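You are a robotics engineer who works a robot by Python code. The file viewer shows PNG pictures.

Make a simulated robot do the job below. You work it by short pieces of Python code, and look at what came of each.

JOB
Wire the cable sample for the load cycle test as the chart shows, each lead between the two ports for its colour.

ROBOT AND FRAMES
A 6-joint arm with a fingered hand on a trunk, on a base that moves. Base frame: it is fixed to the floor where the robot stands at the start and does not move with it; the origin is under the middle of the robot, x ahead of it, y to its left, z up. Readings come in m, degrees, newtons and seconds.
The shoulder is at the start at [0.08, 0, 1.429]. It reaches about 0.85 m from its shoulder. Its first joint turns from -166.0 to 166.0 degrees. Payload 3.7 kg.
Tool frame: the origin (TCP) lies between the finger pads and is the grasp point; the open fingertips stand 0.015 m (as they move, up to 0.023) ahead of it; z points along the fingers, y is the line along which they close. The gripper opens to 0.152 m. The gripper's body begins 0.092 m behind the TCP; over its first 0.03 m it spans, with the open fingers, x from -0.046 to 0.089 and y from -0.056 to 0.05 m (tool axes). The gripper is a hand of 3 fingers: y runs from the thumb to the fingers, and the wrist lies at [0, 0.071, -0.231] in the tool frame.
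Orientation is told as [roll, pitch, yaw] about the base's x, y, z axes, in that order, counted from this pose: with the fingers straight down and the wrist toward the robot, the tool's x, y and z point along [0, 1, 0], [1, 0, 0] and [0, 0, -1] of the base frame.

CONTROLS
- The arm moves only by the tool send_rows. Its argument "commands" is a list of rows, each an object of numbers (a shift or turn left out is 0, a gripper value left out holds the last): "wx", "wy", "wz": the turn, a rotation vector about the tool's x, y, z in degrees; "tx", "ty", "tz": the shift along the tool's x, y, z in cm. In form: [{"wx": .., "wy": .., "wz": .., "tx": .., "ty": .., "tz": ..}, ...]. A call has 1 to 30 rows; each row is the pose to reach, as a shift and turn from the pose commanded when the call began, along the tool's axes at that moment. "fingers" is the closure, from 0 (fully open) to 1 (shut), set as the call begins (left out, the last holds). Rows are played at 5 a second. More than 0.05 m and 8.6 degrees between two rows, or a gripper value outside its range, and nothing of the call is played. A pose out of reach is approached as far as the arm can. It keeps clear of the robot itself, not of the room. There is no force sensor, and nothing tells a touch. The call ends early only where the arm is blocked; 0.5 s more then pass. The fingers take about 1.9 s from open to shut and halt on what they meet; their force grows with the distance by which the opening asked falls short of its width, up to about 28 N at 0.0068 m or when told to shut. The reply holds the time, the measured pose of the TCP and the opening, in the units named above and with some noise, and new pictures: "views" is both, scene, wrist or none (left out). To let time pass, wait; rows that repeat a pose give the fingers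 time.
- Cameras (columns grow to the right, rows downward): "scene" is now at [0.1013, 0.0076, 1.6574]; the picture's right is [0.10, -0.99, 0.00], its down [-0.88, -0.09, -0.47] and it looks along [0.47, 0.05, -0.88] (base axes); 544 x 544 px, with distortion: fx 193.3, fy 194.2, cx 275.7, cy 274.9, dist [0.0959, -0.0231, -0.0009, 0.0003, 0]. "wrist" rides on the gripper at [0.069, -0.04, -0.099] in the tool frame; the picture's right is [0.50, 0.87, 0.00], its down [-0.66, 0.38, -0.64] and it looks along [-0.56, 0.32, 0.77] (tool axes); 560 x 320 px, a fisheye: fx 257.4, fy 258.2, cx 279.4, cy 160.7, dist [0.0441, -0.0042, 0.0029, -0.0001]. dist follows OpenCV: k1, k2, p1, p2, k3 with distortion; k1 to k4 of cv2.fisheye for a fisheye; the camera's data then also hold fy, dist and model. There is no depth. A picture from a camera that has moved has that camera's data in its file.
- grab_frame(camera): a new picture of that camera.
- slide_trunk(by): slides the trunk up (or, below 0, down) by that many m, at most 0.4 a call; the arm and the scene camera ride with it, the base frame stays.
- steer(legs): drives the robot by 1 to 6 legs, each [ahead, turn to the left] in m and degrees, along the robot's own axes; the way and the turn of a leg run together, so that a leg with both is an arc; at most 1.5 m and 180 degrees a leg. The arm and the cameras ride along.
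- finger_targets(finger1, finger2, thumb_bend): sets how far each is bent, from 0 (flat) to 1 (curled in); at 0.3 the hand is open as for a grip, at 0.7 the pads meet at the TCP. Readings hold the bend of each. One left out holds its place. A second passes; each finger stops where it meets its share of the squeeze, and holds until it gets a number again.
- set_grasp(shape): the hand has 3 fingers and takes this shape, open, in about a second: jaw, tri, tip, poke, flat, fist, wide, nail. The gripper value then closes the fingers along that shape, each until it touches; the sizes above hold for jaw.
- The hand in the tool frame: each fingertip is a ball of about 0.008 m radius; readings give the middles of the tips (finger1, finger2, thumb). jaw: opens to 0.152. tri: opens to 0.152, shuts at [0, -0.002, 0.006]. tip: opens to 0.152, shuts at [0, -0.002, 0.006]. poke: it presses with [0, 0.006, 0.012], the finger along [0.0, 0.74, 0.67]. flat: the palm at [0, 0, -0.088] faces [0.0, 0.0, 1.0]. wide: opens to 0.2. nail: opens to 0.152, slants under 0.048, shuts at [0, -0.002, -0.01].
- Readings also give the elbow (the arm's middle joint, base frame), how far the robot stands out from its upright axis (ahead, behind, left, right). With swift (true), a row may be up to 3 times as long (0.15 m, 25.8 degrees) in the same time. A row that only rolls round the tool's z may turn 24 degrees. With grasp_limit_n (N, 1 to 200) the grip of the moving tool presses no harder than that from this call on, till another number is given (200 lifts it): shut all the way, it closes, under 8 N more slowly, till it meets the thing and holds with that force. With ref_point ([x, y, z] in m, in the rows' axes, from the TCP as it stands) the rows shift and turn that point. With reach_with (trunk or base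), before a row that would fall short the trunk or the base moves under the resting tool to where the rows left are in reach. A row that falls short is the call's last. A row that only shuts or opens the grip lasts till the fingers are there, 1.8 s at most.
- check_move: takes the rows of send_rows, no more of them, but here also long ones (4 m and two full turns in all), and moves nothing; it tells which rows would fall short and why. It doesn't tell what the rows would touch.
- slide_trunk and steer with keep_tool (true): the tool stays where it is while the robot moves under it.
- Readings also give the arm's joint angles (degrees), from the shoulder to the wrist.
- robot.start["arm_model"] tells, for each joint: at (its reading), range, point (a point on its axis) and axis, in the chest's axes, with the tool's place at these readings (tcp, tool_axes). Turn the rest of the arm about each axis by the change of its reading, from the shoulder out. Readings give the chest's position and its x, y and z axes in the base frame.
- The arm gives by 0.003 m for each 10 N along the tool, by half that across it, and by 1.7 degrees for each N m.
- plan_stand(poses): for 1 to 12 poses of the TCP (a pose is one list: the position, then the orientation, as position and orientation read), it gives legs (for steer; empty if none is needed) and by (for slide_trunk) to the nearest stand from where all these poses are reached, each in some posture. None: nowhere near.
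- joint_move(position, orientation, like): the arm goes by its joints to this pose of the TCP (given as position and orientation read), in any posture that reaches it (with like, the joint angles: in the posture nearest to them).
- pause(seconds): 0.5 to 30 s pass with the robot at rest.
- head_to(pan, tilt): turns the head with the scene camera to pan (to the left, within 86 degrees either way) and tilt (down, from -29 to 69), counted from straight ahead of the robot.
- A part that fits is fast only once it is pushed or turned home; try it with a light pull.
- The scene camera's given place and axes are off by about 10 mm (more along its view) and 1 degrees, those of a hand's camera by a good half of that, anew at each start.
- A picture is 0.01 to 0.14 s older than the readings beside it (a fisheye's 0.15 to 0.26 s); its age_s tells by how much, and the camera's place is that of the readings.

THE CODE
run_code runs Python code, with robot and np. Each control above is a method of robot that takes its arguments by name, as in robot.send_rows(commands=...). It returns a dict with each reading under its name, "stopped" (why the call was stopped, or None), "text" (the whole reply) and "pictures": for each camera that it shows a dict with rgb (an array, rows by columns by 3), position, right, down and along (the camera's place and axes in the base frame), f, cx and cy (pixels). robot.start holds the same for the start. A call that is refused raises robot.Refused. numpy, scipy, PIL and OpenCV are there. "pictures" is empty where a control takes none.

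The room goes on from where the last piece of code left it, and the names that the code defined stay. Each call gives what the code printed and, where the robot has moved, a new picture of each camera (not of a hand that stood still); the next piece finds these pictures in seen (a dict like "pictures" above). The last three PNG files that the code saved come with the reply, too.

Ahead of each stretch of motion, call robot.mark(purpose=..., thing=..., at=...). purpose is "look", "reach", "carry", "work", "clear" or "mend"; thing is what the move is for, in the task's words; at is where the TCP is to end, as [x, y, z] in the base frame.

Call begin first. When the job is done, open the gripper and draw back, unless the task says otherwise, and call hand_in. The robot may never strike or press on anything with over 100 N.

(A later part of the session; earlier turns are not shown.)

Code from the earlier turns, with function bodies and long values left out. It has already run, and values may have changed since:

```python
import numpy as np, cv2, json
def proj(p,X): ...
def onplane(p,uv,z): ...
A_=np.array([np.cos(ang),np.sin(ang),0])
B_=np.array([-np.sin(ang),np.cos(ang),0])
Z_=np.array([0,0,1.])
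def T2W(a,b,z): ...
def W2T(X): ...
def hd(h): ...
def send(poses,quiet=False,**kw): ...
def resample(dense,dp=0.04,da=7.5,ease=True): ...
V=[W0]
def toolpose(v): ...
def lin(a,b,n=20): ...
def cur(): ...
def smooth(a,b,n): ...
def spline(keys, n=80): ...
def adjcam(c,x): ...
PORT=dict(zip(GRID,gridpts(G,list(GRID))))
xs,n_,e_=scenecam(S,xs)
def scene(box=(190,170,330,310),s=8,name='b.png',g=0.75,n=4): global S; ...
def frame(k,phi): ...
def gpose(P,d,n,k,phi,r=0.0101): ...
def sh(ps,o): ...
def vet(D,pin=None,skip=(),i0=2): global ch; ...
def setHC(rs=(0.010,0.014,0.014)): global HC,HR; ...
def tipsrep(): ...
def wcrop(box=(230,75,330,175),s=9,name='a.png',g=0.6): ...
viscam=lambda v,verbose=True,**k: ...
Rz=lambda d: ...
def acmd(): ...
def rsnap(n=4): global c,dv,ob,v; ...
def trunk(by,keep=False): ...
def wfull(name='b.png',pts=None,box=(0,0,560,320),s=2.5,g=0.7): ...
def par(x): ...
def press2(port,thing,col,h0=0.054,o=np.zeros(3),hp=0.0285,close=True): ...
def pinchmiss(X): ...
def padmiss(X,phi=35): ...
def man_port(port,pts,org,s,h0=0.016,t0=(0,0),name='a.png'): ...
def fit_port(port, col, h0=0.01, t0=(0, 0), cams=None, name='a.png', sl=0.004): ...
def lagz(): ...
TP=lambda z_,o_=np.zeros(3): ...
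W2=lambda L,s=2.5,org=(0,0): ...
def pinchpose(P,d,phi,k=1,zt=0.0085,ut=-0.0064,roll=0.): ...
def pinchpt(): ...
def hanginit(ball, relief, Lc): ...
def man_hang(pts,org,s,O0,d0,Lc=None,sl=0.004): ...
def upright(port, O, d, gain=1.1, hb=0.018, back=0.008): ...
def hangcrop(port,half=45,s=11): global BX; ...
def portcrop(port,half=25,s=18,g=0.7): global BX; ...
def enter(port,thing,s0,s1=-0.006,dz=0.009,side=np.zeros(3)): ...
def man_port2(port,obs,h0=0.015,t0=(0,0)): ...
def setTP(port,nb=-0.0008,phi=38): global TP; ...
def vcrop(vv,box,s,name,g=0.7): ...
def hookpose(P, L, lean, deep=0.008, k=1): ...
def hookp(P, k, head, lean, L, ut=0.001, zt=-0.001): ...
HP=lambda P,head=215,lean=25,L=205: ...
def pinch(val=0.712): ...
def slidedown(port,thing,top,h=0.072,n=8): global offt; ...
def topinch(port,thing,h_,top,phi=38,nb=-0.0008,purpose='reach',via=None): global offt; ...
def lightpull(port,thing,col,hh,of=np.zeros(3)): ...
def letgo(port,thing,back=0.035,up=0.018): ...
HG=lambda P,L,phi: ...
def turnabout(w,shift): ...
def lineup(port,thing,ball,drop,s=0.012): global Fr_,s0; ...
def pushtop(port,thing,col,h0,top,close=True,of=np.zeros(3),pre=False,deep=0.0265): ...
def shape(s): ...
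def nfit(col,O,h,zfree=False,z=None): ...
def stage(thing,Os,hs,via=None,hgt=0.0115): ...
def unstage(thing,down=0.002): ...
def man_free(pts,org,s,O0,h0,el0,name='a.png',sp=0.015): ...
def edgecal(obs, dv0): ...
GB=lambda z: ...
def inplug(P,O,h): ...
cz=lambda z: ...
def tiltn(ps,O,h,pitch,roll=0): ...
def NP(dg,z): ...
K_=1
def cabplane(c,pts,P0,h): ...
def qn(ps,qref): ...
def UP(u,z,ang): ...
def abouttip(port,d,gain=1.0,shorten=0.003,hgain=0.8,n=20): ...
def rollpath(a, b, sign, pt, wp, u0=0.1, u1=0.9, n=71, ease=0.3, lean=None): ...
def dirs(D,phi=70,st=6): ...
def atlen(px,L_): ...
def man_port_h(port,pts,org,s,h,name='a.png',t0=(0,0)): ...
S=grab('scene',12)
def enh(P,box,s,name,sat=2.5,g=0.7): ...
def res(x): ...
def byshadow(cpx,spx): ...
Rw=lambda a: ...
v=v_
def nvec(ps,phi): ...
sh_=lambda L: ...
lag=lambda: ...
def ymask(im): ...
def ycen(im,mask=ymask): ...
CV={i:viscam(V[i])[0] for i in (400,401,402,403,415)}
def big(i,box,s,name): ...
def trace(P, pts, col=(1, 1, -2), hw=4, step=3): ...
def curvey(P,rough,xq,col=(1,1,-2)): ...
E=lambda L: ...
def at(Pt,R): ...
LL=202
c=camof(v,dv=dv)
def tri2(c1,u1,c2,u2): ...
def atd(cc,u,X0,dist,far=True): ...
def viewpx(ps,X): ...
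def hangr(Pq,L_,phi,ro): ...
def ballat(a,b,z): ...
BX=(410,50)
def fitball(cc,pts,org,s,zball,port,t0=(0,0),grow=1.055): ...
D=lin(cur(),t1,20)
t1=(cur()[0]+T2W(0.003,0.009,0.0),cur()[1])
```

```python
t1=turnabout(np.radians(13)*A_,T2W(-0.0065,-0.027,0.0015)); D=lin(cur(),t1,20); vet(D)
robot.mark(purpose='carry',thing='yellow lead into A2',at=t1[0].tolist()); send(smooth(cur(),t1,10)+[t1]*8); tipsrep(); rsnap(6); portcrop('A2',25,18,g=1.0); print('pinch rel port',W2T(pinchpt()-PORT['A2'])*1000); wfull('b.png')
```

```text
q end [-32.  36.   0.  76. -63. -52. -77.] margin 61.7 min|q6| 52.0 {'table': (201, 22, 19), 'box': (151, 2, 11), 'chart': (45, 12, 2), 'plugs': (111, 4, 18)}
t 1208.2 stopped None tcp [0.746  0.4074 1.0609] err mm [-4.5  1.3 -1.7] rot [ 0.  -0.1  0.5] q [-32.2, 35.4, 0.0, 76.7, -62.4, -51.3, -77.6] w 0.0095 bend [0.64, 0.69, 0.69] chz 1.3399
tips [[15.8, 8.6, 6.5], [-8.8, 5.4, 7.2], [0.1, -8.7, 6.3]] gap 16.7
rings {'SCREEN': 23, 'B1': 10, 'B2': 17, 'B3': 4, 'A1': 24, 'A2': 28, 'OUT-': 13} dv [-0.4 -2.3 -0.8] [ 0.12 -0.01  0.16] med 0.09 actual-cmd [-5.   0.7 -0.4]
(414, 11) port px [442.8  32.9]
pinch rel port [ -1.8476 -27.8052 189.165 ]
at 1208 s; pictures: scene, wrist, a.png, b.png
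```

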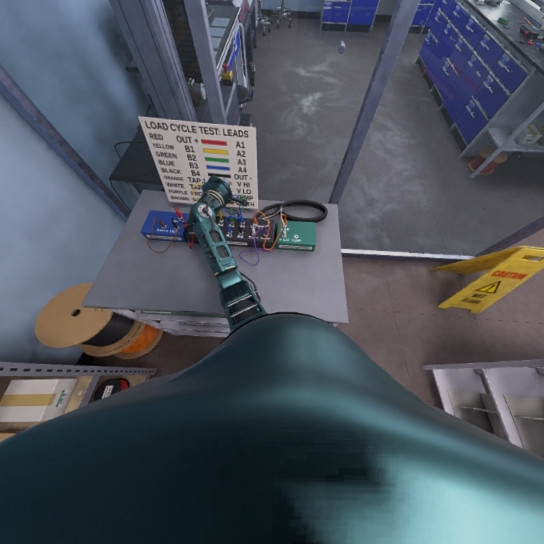

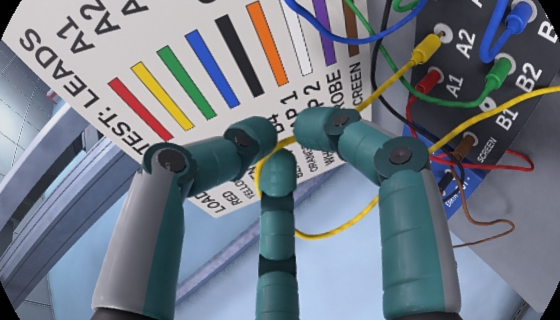

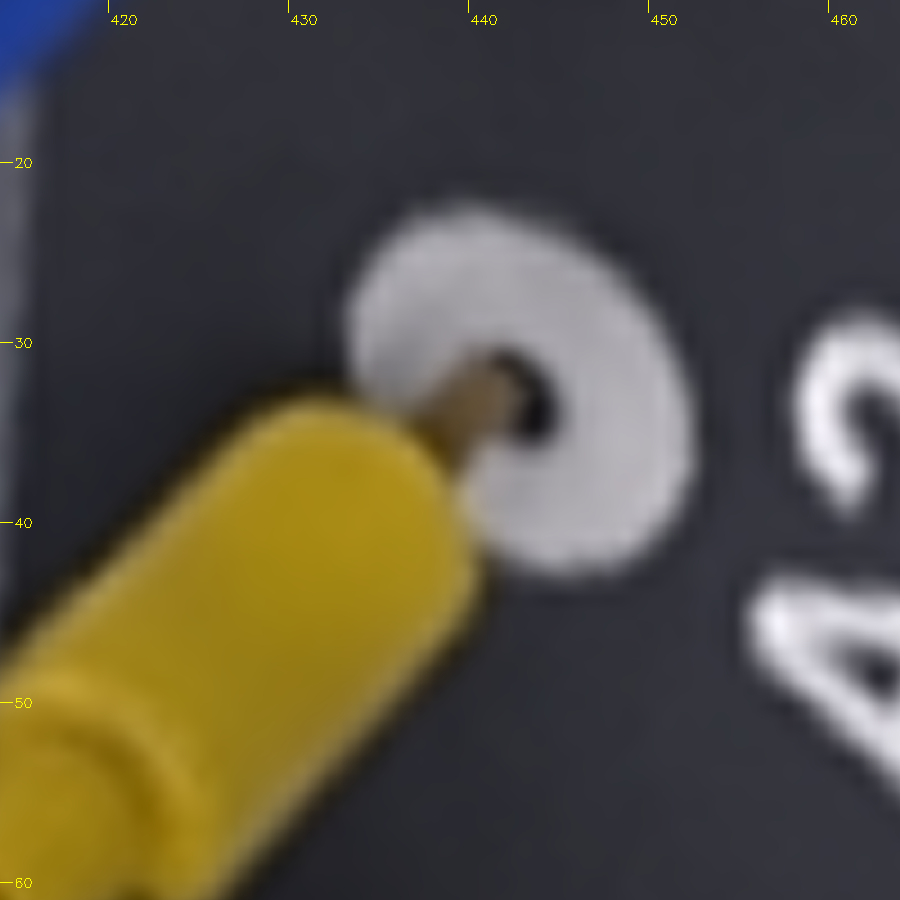

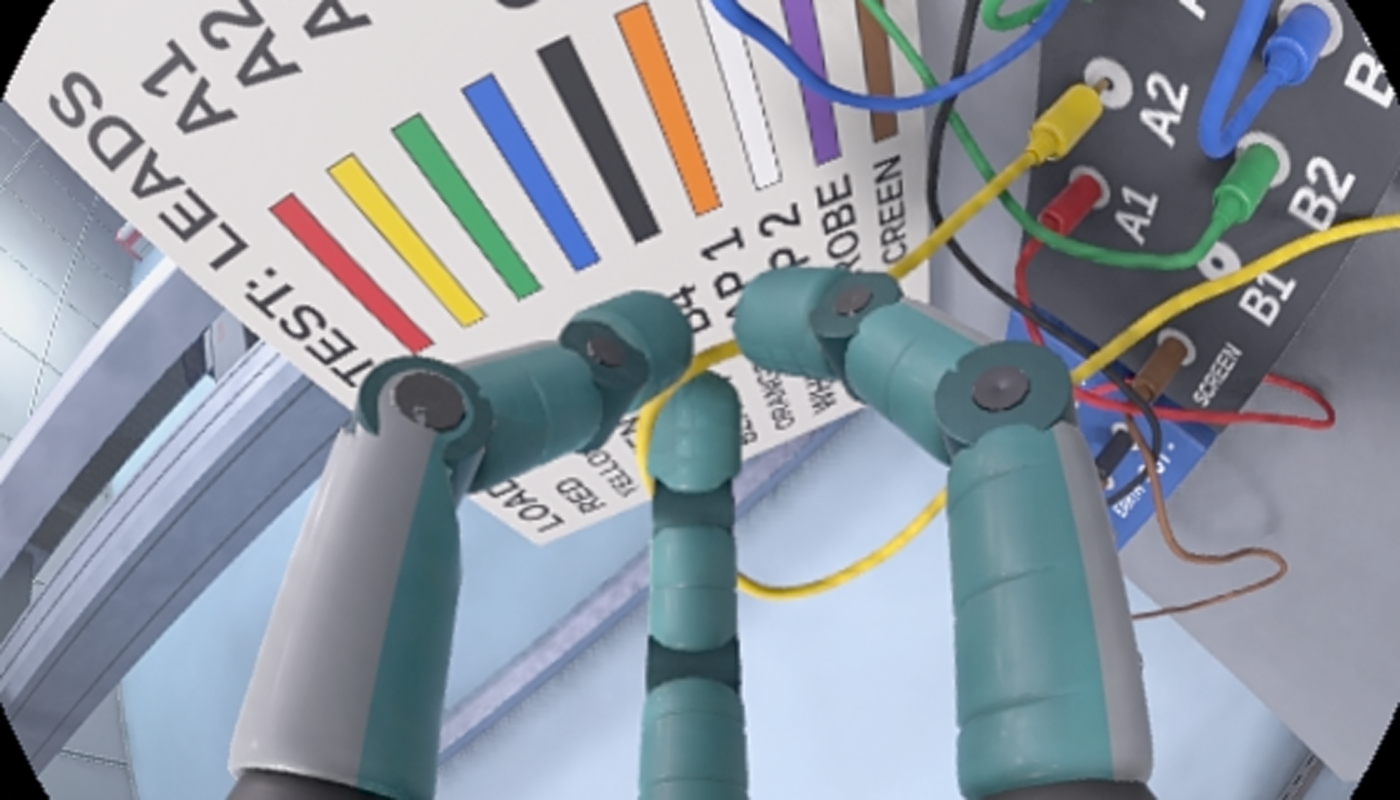

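```python
def ballrel(port,ball,hole,z):
    u0=proj(c,PORT[port])[0]; return W2T(onplane(c,np.array([np.array(ball)-hole+u0]),PORT[port][2]+z)[0]-PORT[port])*1000
for z in (0.004,0.0065,0.009): print(z,ballrel('A2',(440.8,33.0),np.array((442.6,33.0)),z).round(1))
pn={'side':[(230,440),(130,540),(30,640),(440,640),(340,755),(240,865)],'front':[(270,410),(320,398),(380,415),(440,465),(478,540),(475,595)],'back':[(20,680),(80,680),(140,720),(195,790),(210,850)],'apex':[(480,355),(510,372),(520,400),(510,425)]}
On,dn=fitball(c,pn,(414,11),18,0.0065,'A2',(-3,-4))
im=v['rgb'].astype(int); g_=(im[...,1]-np.maximum(im[...,0],im[...,2]))>22
ys,xs_=np.nonzero(g_[20:140,350:470]); U=np.c_[xs_+350,ys+20].astype(float); X=W2T(onplane(c,U,0.945)); print([round(float(np.mean(X[(abs(X[:,0]-a)<0.0015)&(X[:,1]>0.42)&(X[:,1]<0.46),1])),4) for a in (0.735,0.745,0.765,0.772)])
```

```text
0.004 [ 0.1 -1.8  4. ]
0.0065 [-0.9 -3.4  6.5]
0.009 [-1.9 -5.1  9. ]
manfit [-0.7 -3.6 -3.4 -1. ] sd [0.2 0.2 0.4 0.4] rms 0.17
[0.4496, 0.4489, 0.4349, 0.4277]
at 1208 s; pictures: none, as the robot has not moved
```

```python
t1=(cur()[0]+T2W(0.0010,0.0036,-0.0022),cur()[1]); robot.mark(purpose='carry',thing='yellow lead into A2',at=t1[0].tolist()); send(smooth(cur(),t1,4)+[t1]*7); rsnap(6); portcrop('A2',25,18,g=1.0); print('pinch rel port',W2T(pinchpt()-PORT['A2'])*1000)
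```

```text
t 1210.5 stopped None tcp [0.747  0.4099 1.0591] err mm [-4.4  0.2 -1.3] rot [ 0.  -0.1  0.5] q [-32.4, 35.7, 0.0, 75.6, -63.1, -51.1, -76.6] w 0.0095 bend [0.64, 0.69, 0.69] chz 1.3399
rings {'SCREEN': 22, 'B1': 10, 'B2': 17, 'A1': 24, 'A2': 28, 'OUT-': 14} dv [-0.9 -2.1 -0.3] [0.09 0.01 0.14] med 0.1 actual-cmd [-5.2 -0.4 -0.7]
(414, 11) port px [443.   32.1]
pinch rel port [ -0.9637 -25.2694 186.6752]
at 1211 s; pictures: scene, wrist, a.png
```

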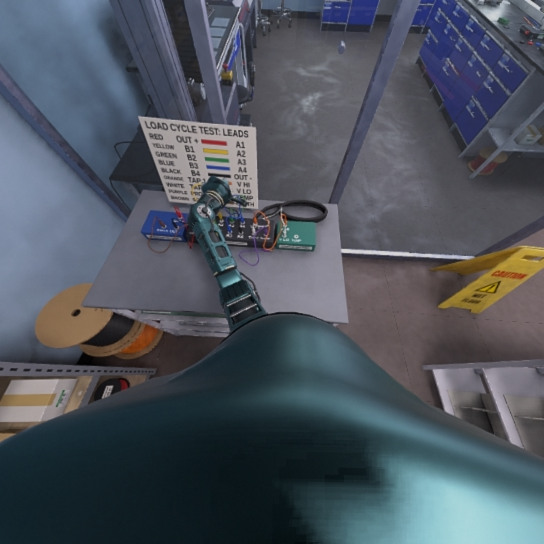

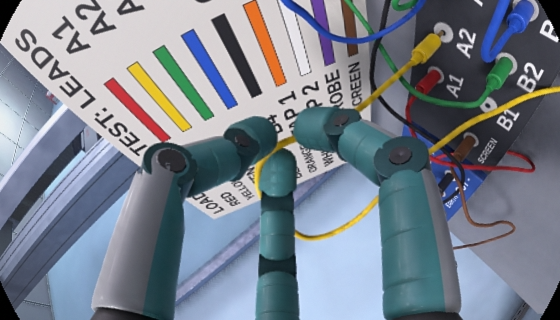

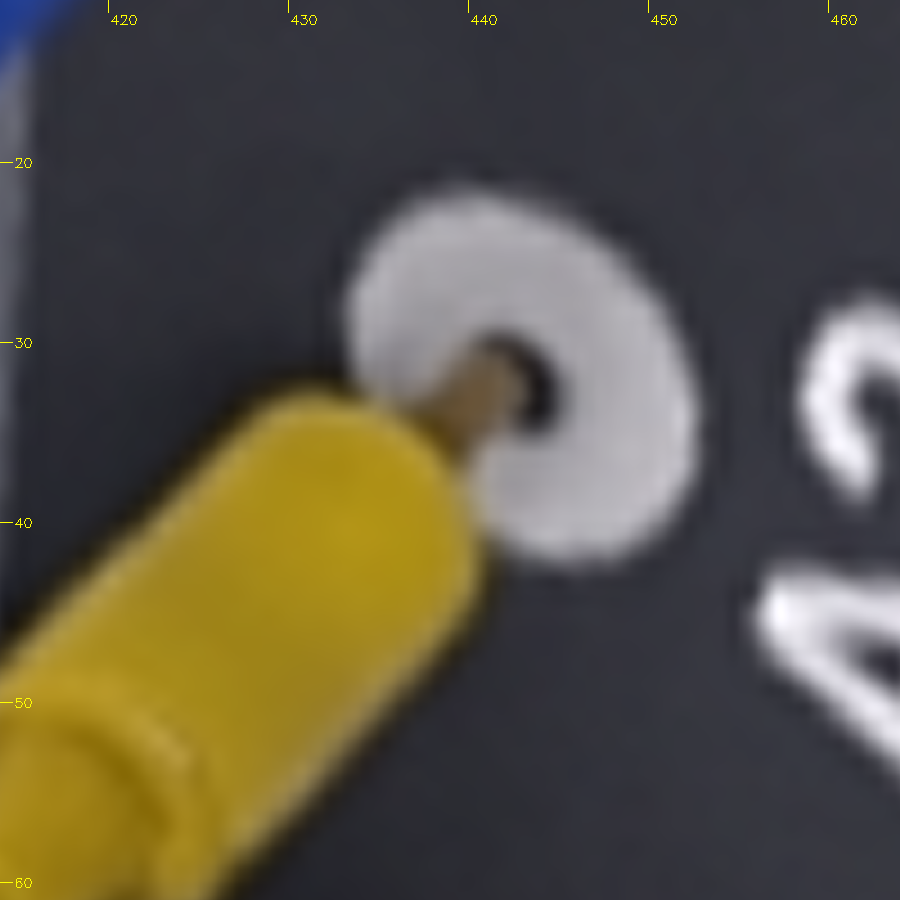

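```python
print(ballrel('A2',(440.9,32.8),np.array((442.7,32.2)),0.004).round(1))
p0,R0_=cur(); offs=[(0.2,1.0,-0.3),(0.3,1.7,-0.9),(0.3,2.0,-1.6),(0.3,2.1,-2.4),(0.3,2.1,-3.3),(0.3,2.1,-4.3),(0.3,2.1,-5.5),(0.3,2.1,-6.7),(0.3,2.1,-7.6)]
rows=[(p0+T2W(*o)/1000,R0_) for o in offs]; robot.mark(purpose='carry',thing='yellow lead into A2',at=rows[-1][0].tolist()); send(rows+[rows[-1]]*3); rsnap(6); portcrop('A2',30,16,g=1.0); print('pinch rel port',W2T(pinchpt()-PORT['A2'])*1000)
```

```text
[ 0.  -1.2  4. ]
t 1213.0 stopped None tcp [0.7464 0.4138 1.052 ] err mm [-5.4  2.  -0.8] rot [ 0.  -0.1  0.5] q [-32.8, 35.6, 0.0, 74.2, -64.4, -50.8, -74.7] w 0.0095 bend [0.64, 0.69, 0.69] chz 1.3399
rings {'SCREEN': 23, 'B1': 10, 'B2': 18, 'A1': 25, 'A2': 27, 'OUT-': 11, 'EARTH': 12} dv [-0.3 -2.2 -1.5] [ 0.15 -0.02  0.18] med 0.11 actual-cmd [-6.3  0.5 -0.2]
(405, 5) port px [439.2  31.8]
pinch rel port [ -1.8416 -22.2542 179.6035]
at 1213 s; pictures: scene, wrist, a.png
```

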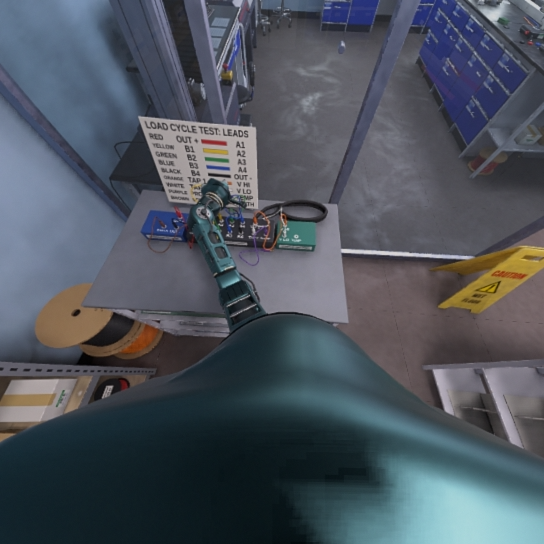

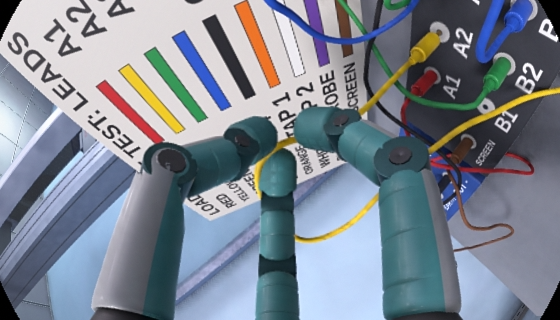

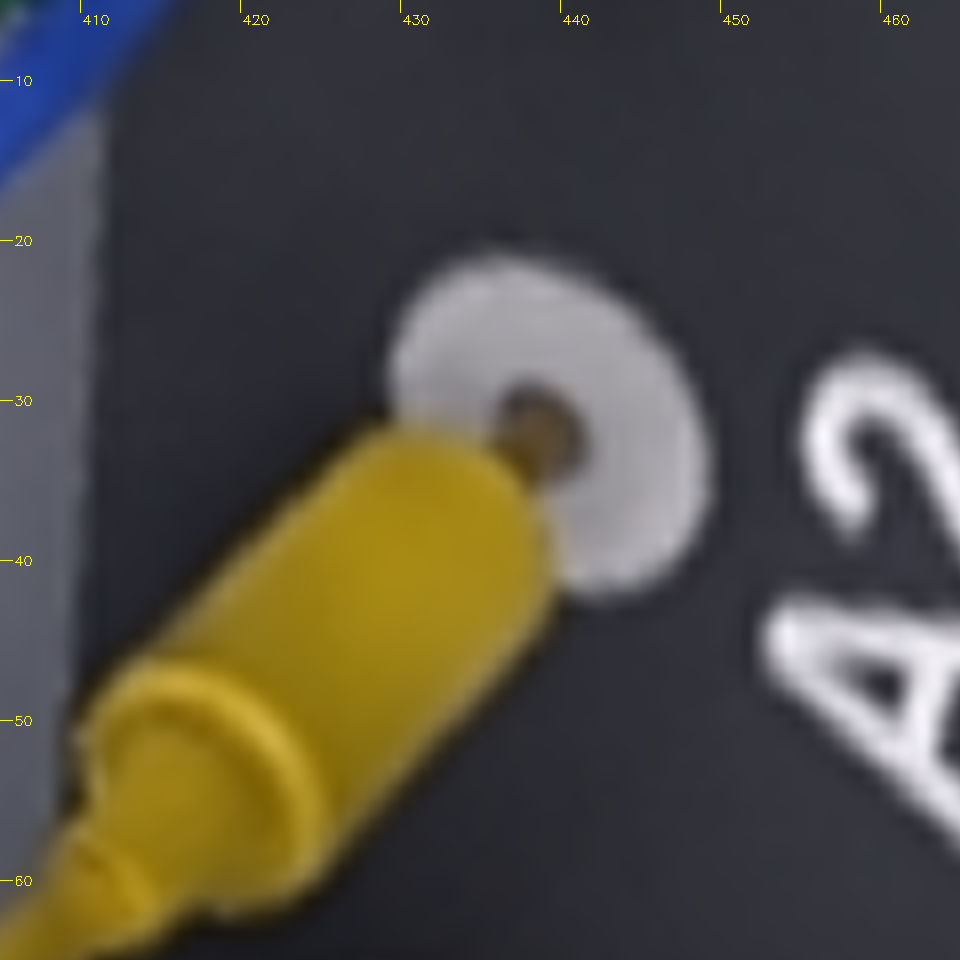

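```python
O,d=man_port('A2',{'side':[(330,455),(250,545),(170,635),(520,650),(430,745),(350,835)],'front':[(375,425),(430,420),(490,450),(540,510),(557,570)],'back':[(85,730),(130,675),(200,665),(270,715),(325,800),(315,880)],'rel':[(80,840),(120,862),(152,905),(130,945)]},BX,16,h0=0.014,t0=(-3,-1))
print(W2T(O-PORT['A2'])*1000,W2T(d))
offt=acmd(); offt[2]=0.001
t1=sh(gpose(PORT['A2']+0.160*Z_+T2W(-0.002,-0.013,0),-Z_,hd(LL),K_,48,0.0105),offt); print(W2T(t1[0]-cur()[0])); vet(lin(cur(),t1,10))
```

```text
manfit [14.  -4.1 -0.2 -0.2 -0.5] sd [0.8 0.5 0.6 0.3 0.3] rms 0.52
[-0.9797 -0.5847 13.9525] [ 0.0709  0.0034 -0.9975]
[-0.0014  0.0087 -0.0187]
q end [-33.  42.   0.  68. -55. -57. -85.] margin 58.2 min|q6| 51.0 {'table': (180, 2, 9), 'box': (127, 2, 9), 'chart': (50, 12, 2), 'plugs': (91, 2, 9)}
at 1213 s; pictures: a.png
```

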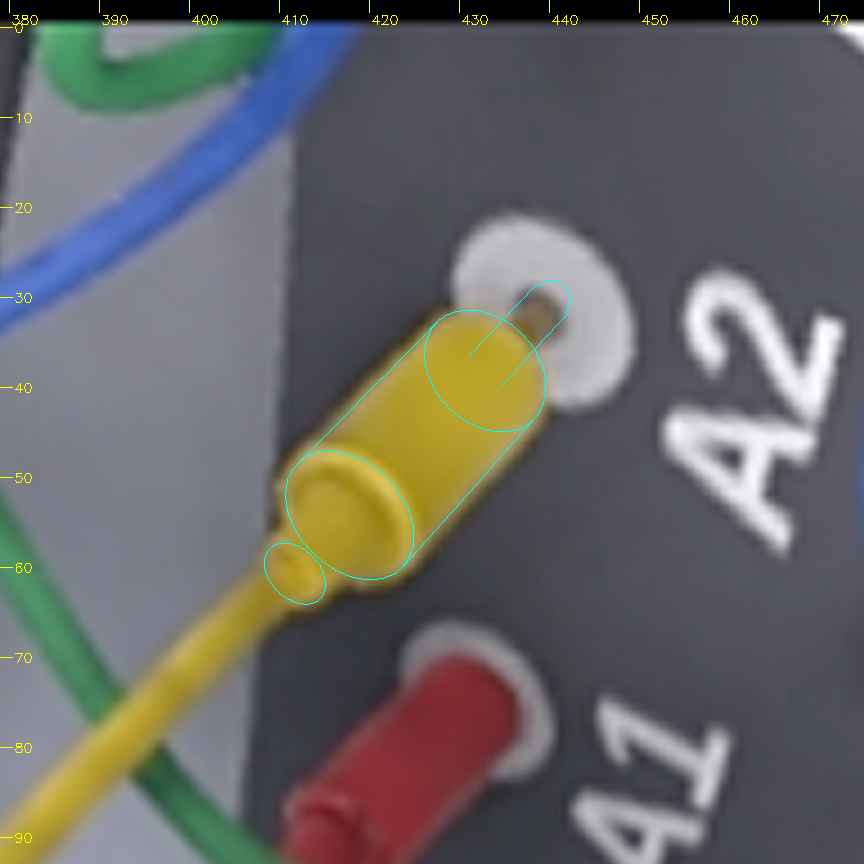

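```python
setHC((0.018,0.018,0.018)); a0=(cur()[0]-0.0012*Z_,cur()[1])
robot.mark(purpose='reach',thing='top of yellow lead in A2',at=(t1[0]-0.045*Z_).tolist()); send([a0],quiet=True); send([a0]+smooth(a0,t1,6),fingers=0.865); rsnap(3); wfull('a.png')
```

```text
t 1215.3 stopped None tcp [0.7449 0.423  1.0333] err mm [-5.5  2.5 -0.8] rot [-0.1 -0.2  0.2] q [-32.8, 40.7, 0.0, 69.0, -54.8, -56.9, -85.0] w 0.0204 bend [0.65, 0.64, 0.64] chz 1.3399
rings {'SCREEN': 27, 'B1': 9, 'B2': 18, 'A1': 24, 'A2': 28} dv [-0.3 -1.   1.2] [ 0.63 -0.11  0.21] med 0.13 actual-cmd [-5.3  0.   1. ]
at 1215 s; pictures: scene, wrist, a.png
```

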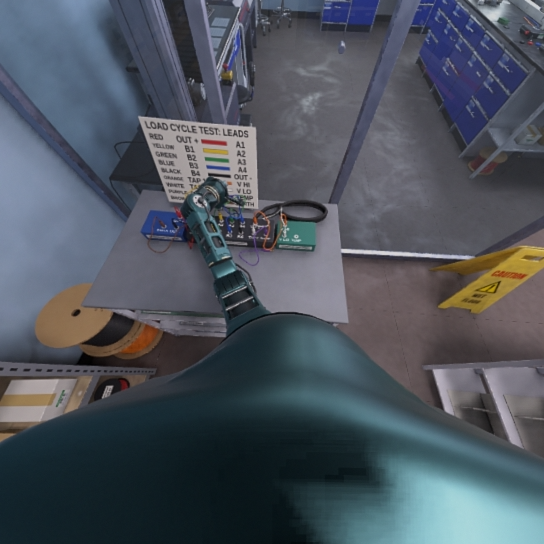

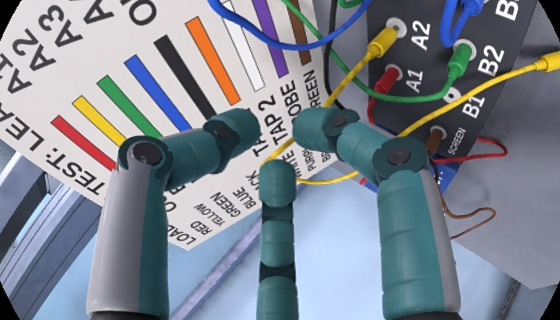

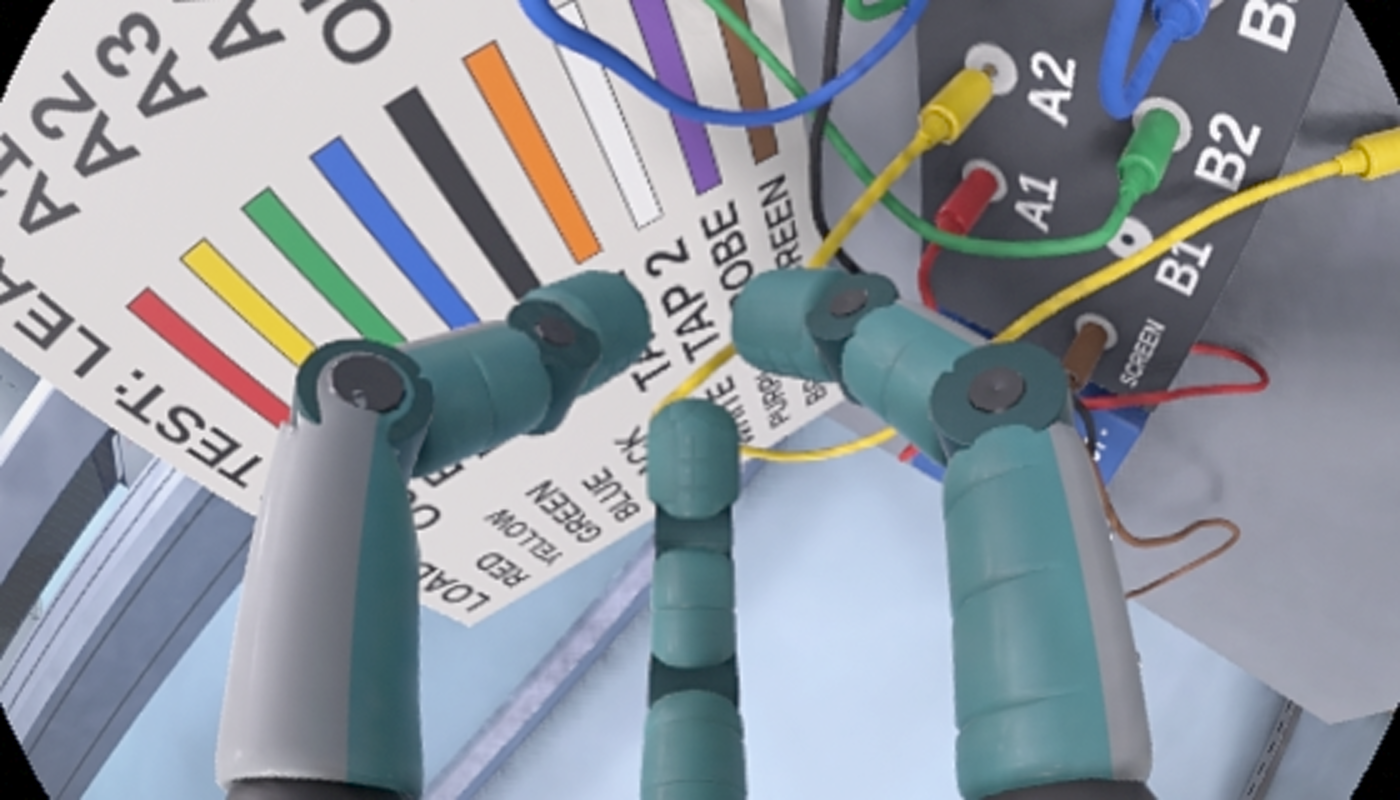

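```python
rsnap(6); scene((185,180,245,262),13,'b.png',0.8,12); Sc=adjcam(S,xs); wcrop((250,0,450,200),6,'a.png',0.85); iS=len(V)-1; CV[iS]=c
```

```text
rings {'SCREEN': 27, 'B1': 9, 'B2': 18, 'A1': 24, 'A2': 28} dv [-0.3 -0.9  1.2] [ 0.62 -0.12  0.21] med 0.11 actual-cmd [-5.3  0.   1. ]
at 1215 s; pictures: b.png, a.png
```

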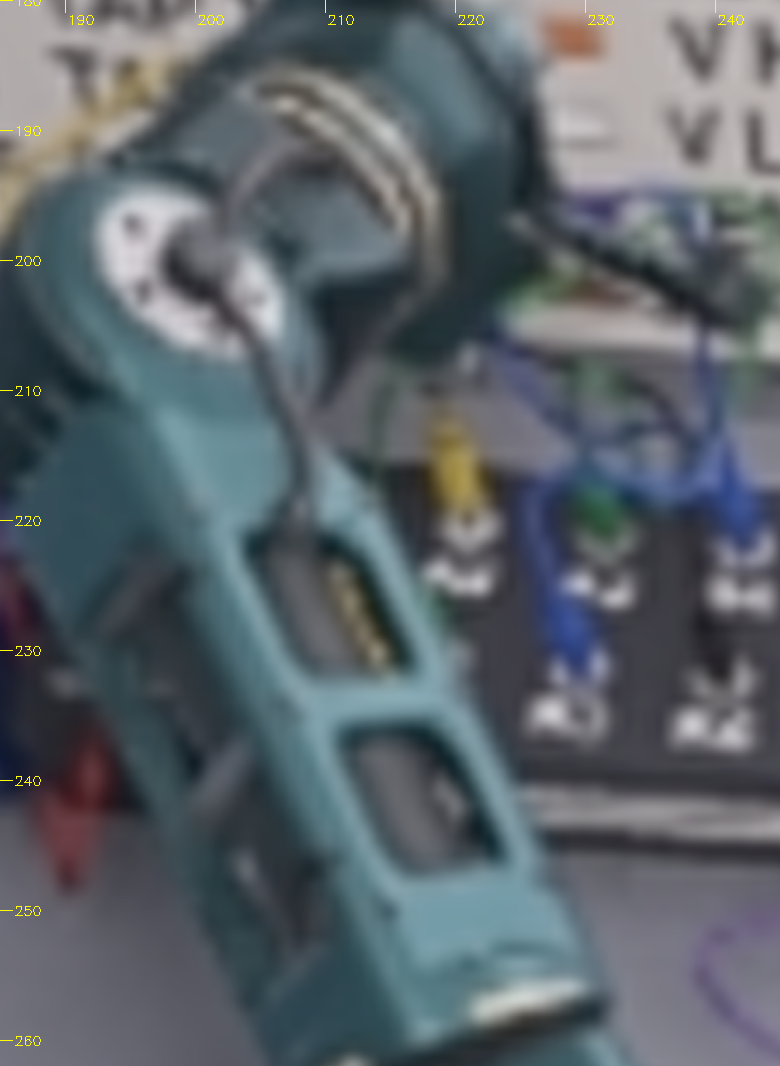

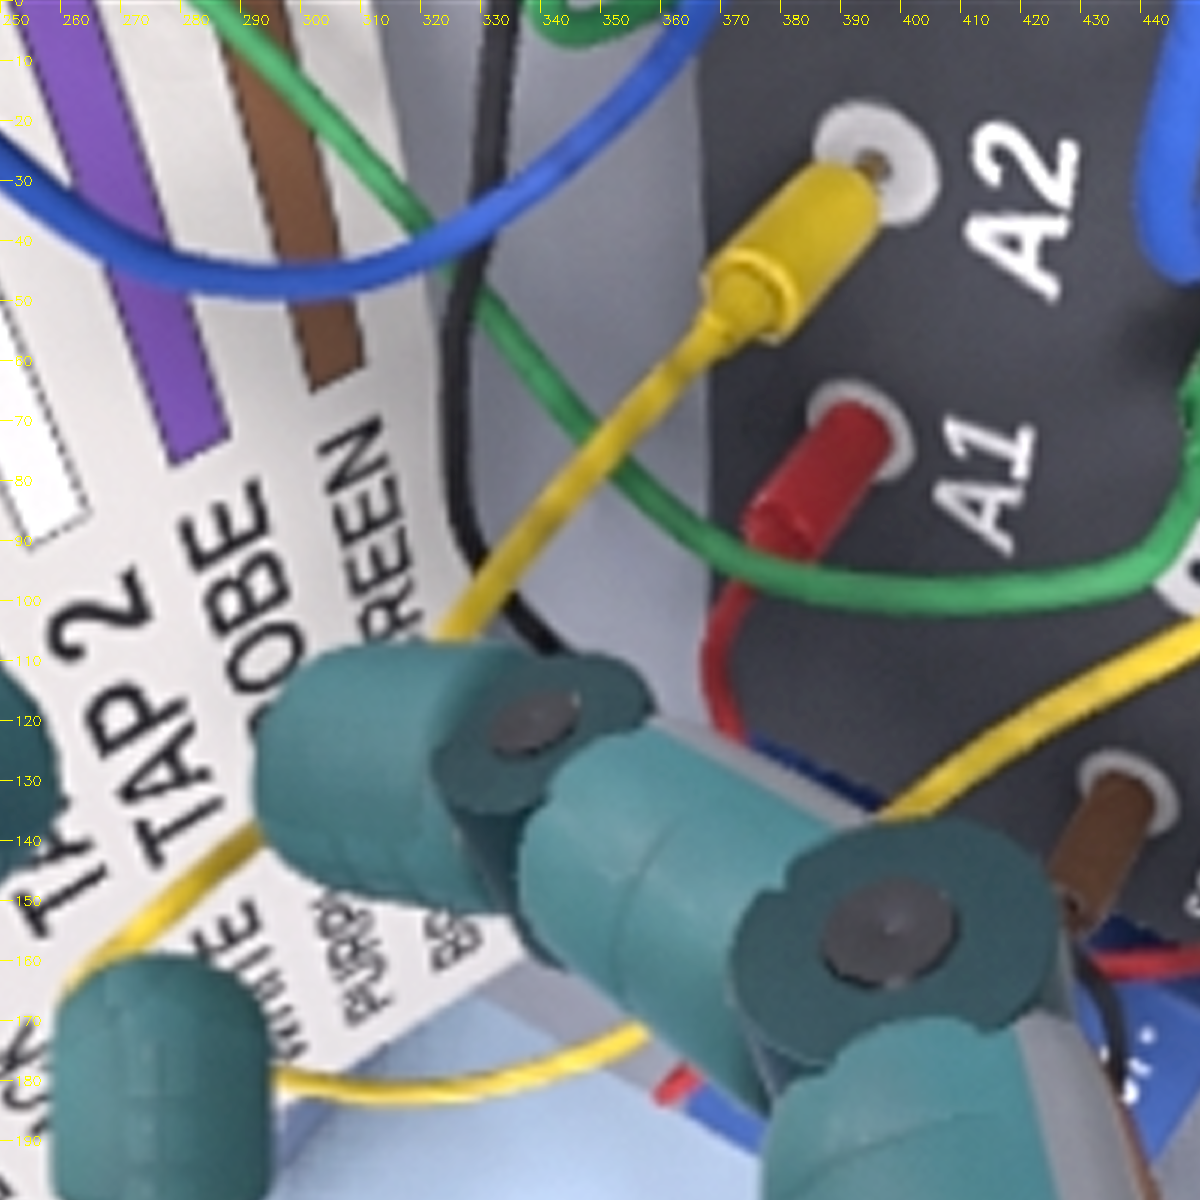

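```python
offt=acmd(); offt[2]=0.001; t2=sh(gpose(PORT['A2']+0.092*Z_+T2W(-0.003,-0.004,0),-Z_,hd(LL),K_,40,0.0105),offt)
robot.mark(purpose='reach',thing='top of yellow lead in A2',at=t2[0].tolist()); trunk(-0.05); D=lin(cur(),t2,10); vet(D)
send(smooth(cur(),t2,5)+[t2]*2); rsnap(5); wfull('b.png'); portcrop('A2',55,9)
```

```text
t 1216.5 stopped None tcp [0.7445 0.4223 0.9841] err mm [-5.9  1.7  0.7] rot [ 0.1 -0.4  0.3] q [-32.7, 40.7, 0.0, 69.3, -54.6, -56.9, -85.1] w 0.0204 bend [0.65, 0.64, 0.64] chz 1.2892
q end [-33.  47.   0.  59. -52. -60. -88.] margin 54.9 min|q6| 57.0 {'table': (118, 2, 9), 'box': (65, 2, 9), 'chart': (44, 14, 7), 'plugs': (33, 2, 9)}
t 1217.9 stopped None tcp [0.7428 0.4312 0.9675] err mm [-5.9  1.  -0.2] rot [ 0.2 -0.2  0.2] q [-33.3, 46.0, 0.0, 61.0, -51.2, -60.8, -88.9] w 0.0204 bend [0.65, 0.64, 0.64] chz 1.2892
rings {'B1': 10, 'B2': 17, 'B3': 11, 'A1': 15, 'A2': 28, 'A3': 6, 'OUT+': 17} dv [ 0.5 -1.7 -0.2] [ 0.32 -0.06  0.26] med 0.12 actual-cmd [-5.1  0.4  1. ]
(280, 10) port px [339.7  59.4]
at 1218 s; pictures: scene, wrist, b.png, a.png
```

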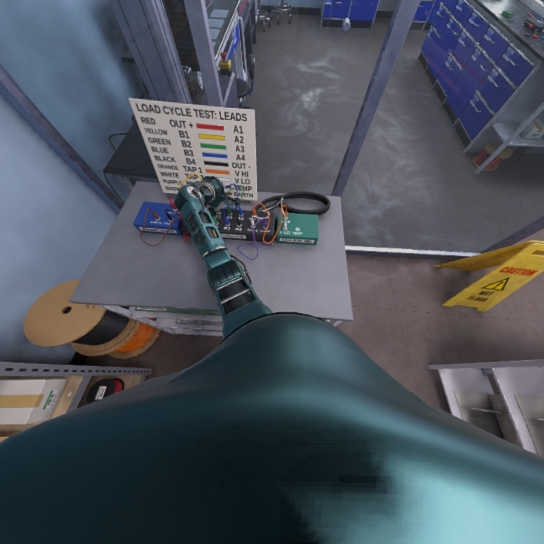

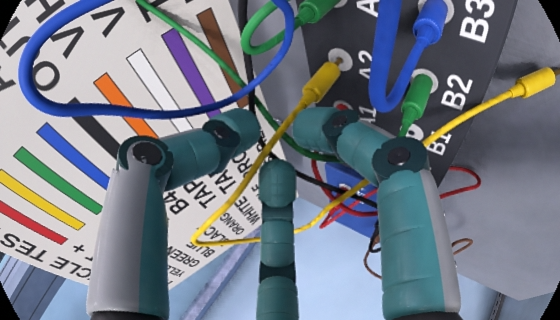

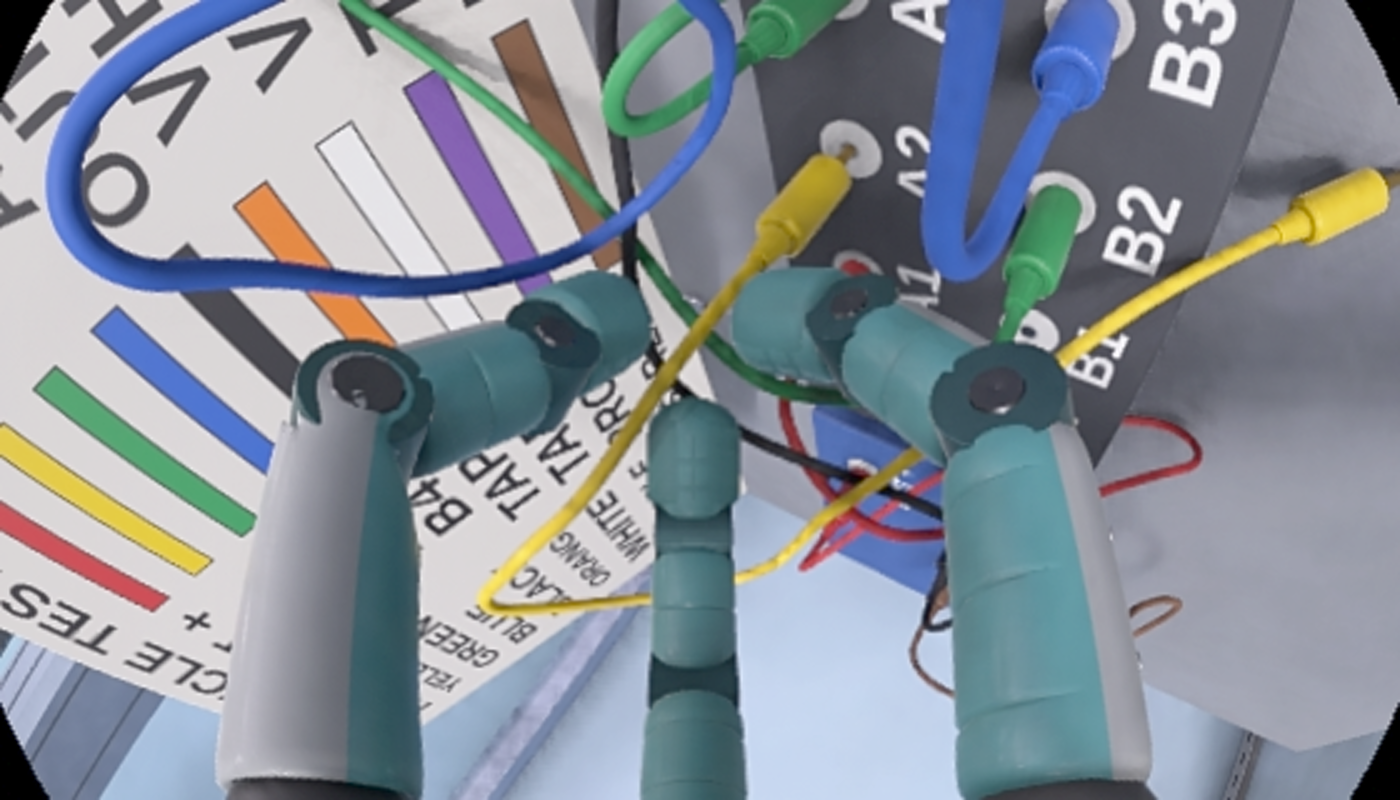

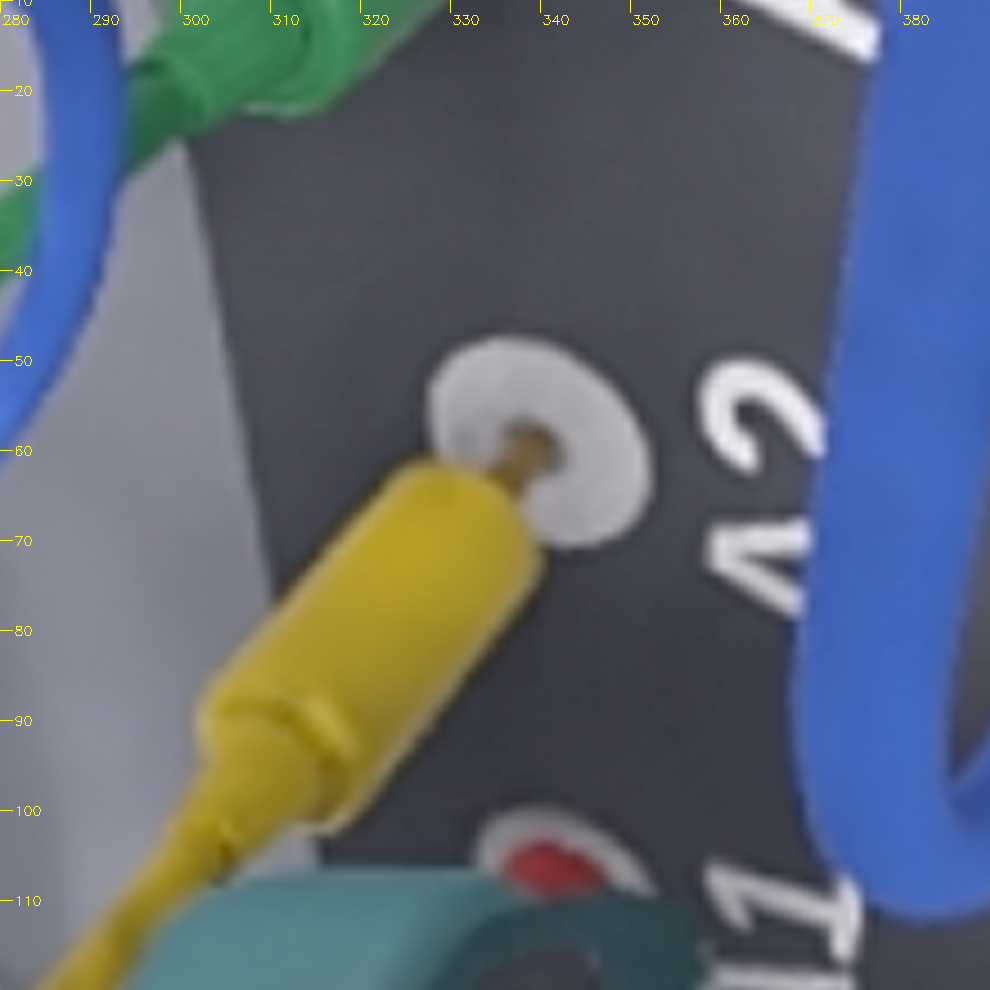

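```python
O,d=man_port('A2',{'side':[(380,487),(300,585),(230,668),(515,615),(440,715),(375,800)],'front':[(405,465),(445,460),(490,480),(528,520),(543,560)],'back':[(197,720),(220,692),(270,690),(330,725),(362,790),(330,832)],'pin':[(495,462),(515,437),(527,490),(548,462)],'rel':[(178,822),(205,815),(235,845),(230,872)]},BX,9,h0=0.0135,t0=(0,0))
X=O-0.0415*d; print(W2T(X-PORT['A2'])*1000)
top=X-PORT['A2']; top[2]=0; top=top+0.0008*hd(LL)
offt=acmd(); offt[2]=0.001; setTP('A2',-0.0008,38); setHC((0.021,0.021,0.021)); h_=0.0555
mid=TP(0.075,top+T2W(0,0.0015,0)); tg=TP(h_,top); D=spline([cur(),mid,tg]); vet(D+[TP(0.034)],i0=0)
```

```text
manfit [14.2 -0.4 -1.  -0.6 -0.5] sd [0.6 0.5 0.6 0.3 0.2] rms 0.67
[-0.7088 -1.6508 55.6479]
q end [-33.  49.   0.  43. -58. -54. -77.] margin 41.1 min|q6| 54.0 {'table': (59, 0, 80), 'box': (6, 0, 80), 'chart': (40, 14, 80), 'plugs': (5, 4, 80)}
at 1218 s; pictures: a.png
```

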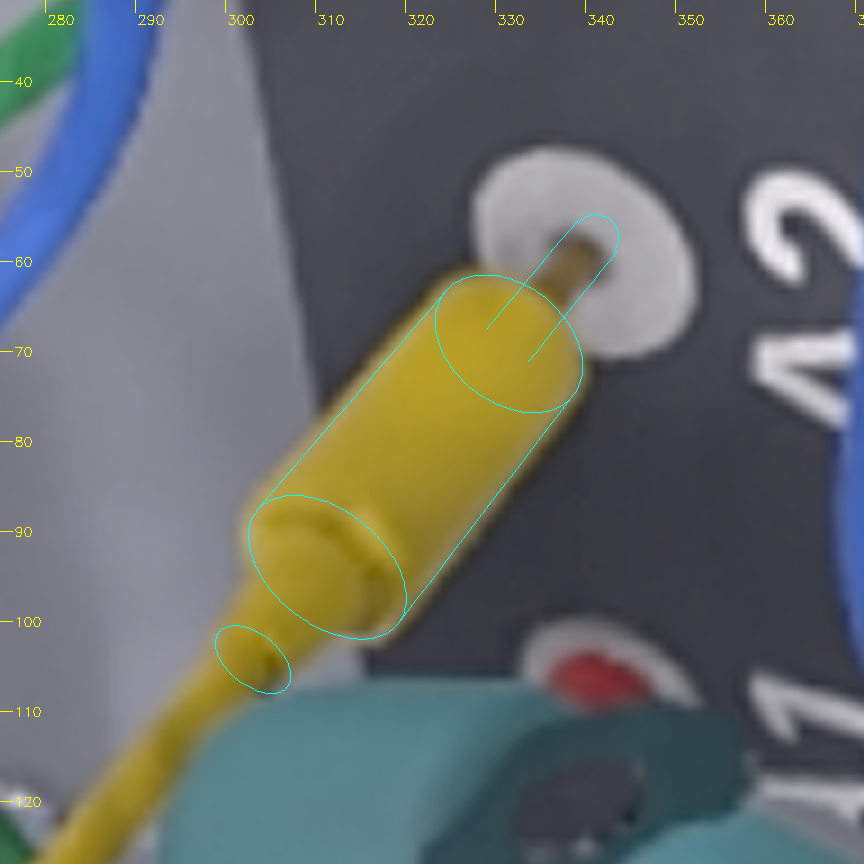

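```python
h_=0.0565; tg=TP(h_,top); D=spline([cur(),mid,tg])
robot.mark(purpose='reach',thing='top of yellow lead in A2',at=tg[0].tolist()); send([cur()]+resample(D,dp=0.007,da=5)+[tg]*2,fingers=0.85); rsnap(5); tipsrep()
e=acmd()-offt; print('offset error',(W2T(e)*1000).round(1)); pinchmiss(X); wcrop((240,70,340,170),10,'a.png',0.75); wfull('b.png')
```

```text
t 1220.2 stopped None tcp [0.744  0.4317 0.9315] err mm [-5.4  0.1 -1.1] rot [-0.  -0.2  0.4] q [-33.3, 46.9, 0.0, 52.6, -53.7, -57.5, -84.0] w 0.0221 bend [0.64, 0.64, 0.64] chz 1.2892
rings {'B2': 16, 'B3': 25, 'OUT-': 4, 'OUT+': 10} dv [ 1.  -1.1  2. ] [ 0.04 -0.04  0.22] med 0.13 actual-cmd [-4.8 -1.   1.9]
tips [[17.8, 10.1, 5.2], [-16.3, 9.8, 6.7], [-1.1, -19.6, 5.9]] gap 33.1
offset error [ 0.3 -1.4  0.9]
point from the pads (side,n,down) mm [-1.3 -1.9  1.8] px of pads [266.9 152.1] px of point [267.7 151.1]
at 1220 s; pictures: scene, wrist, a.png, b.png
```

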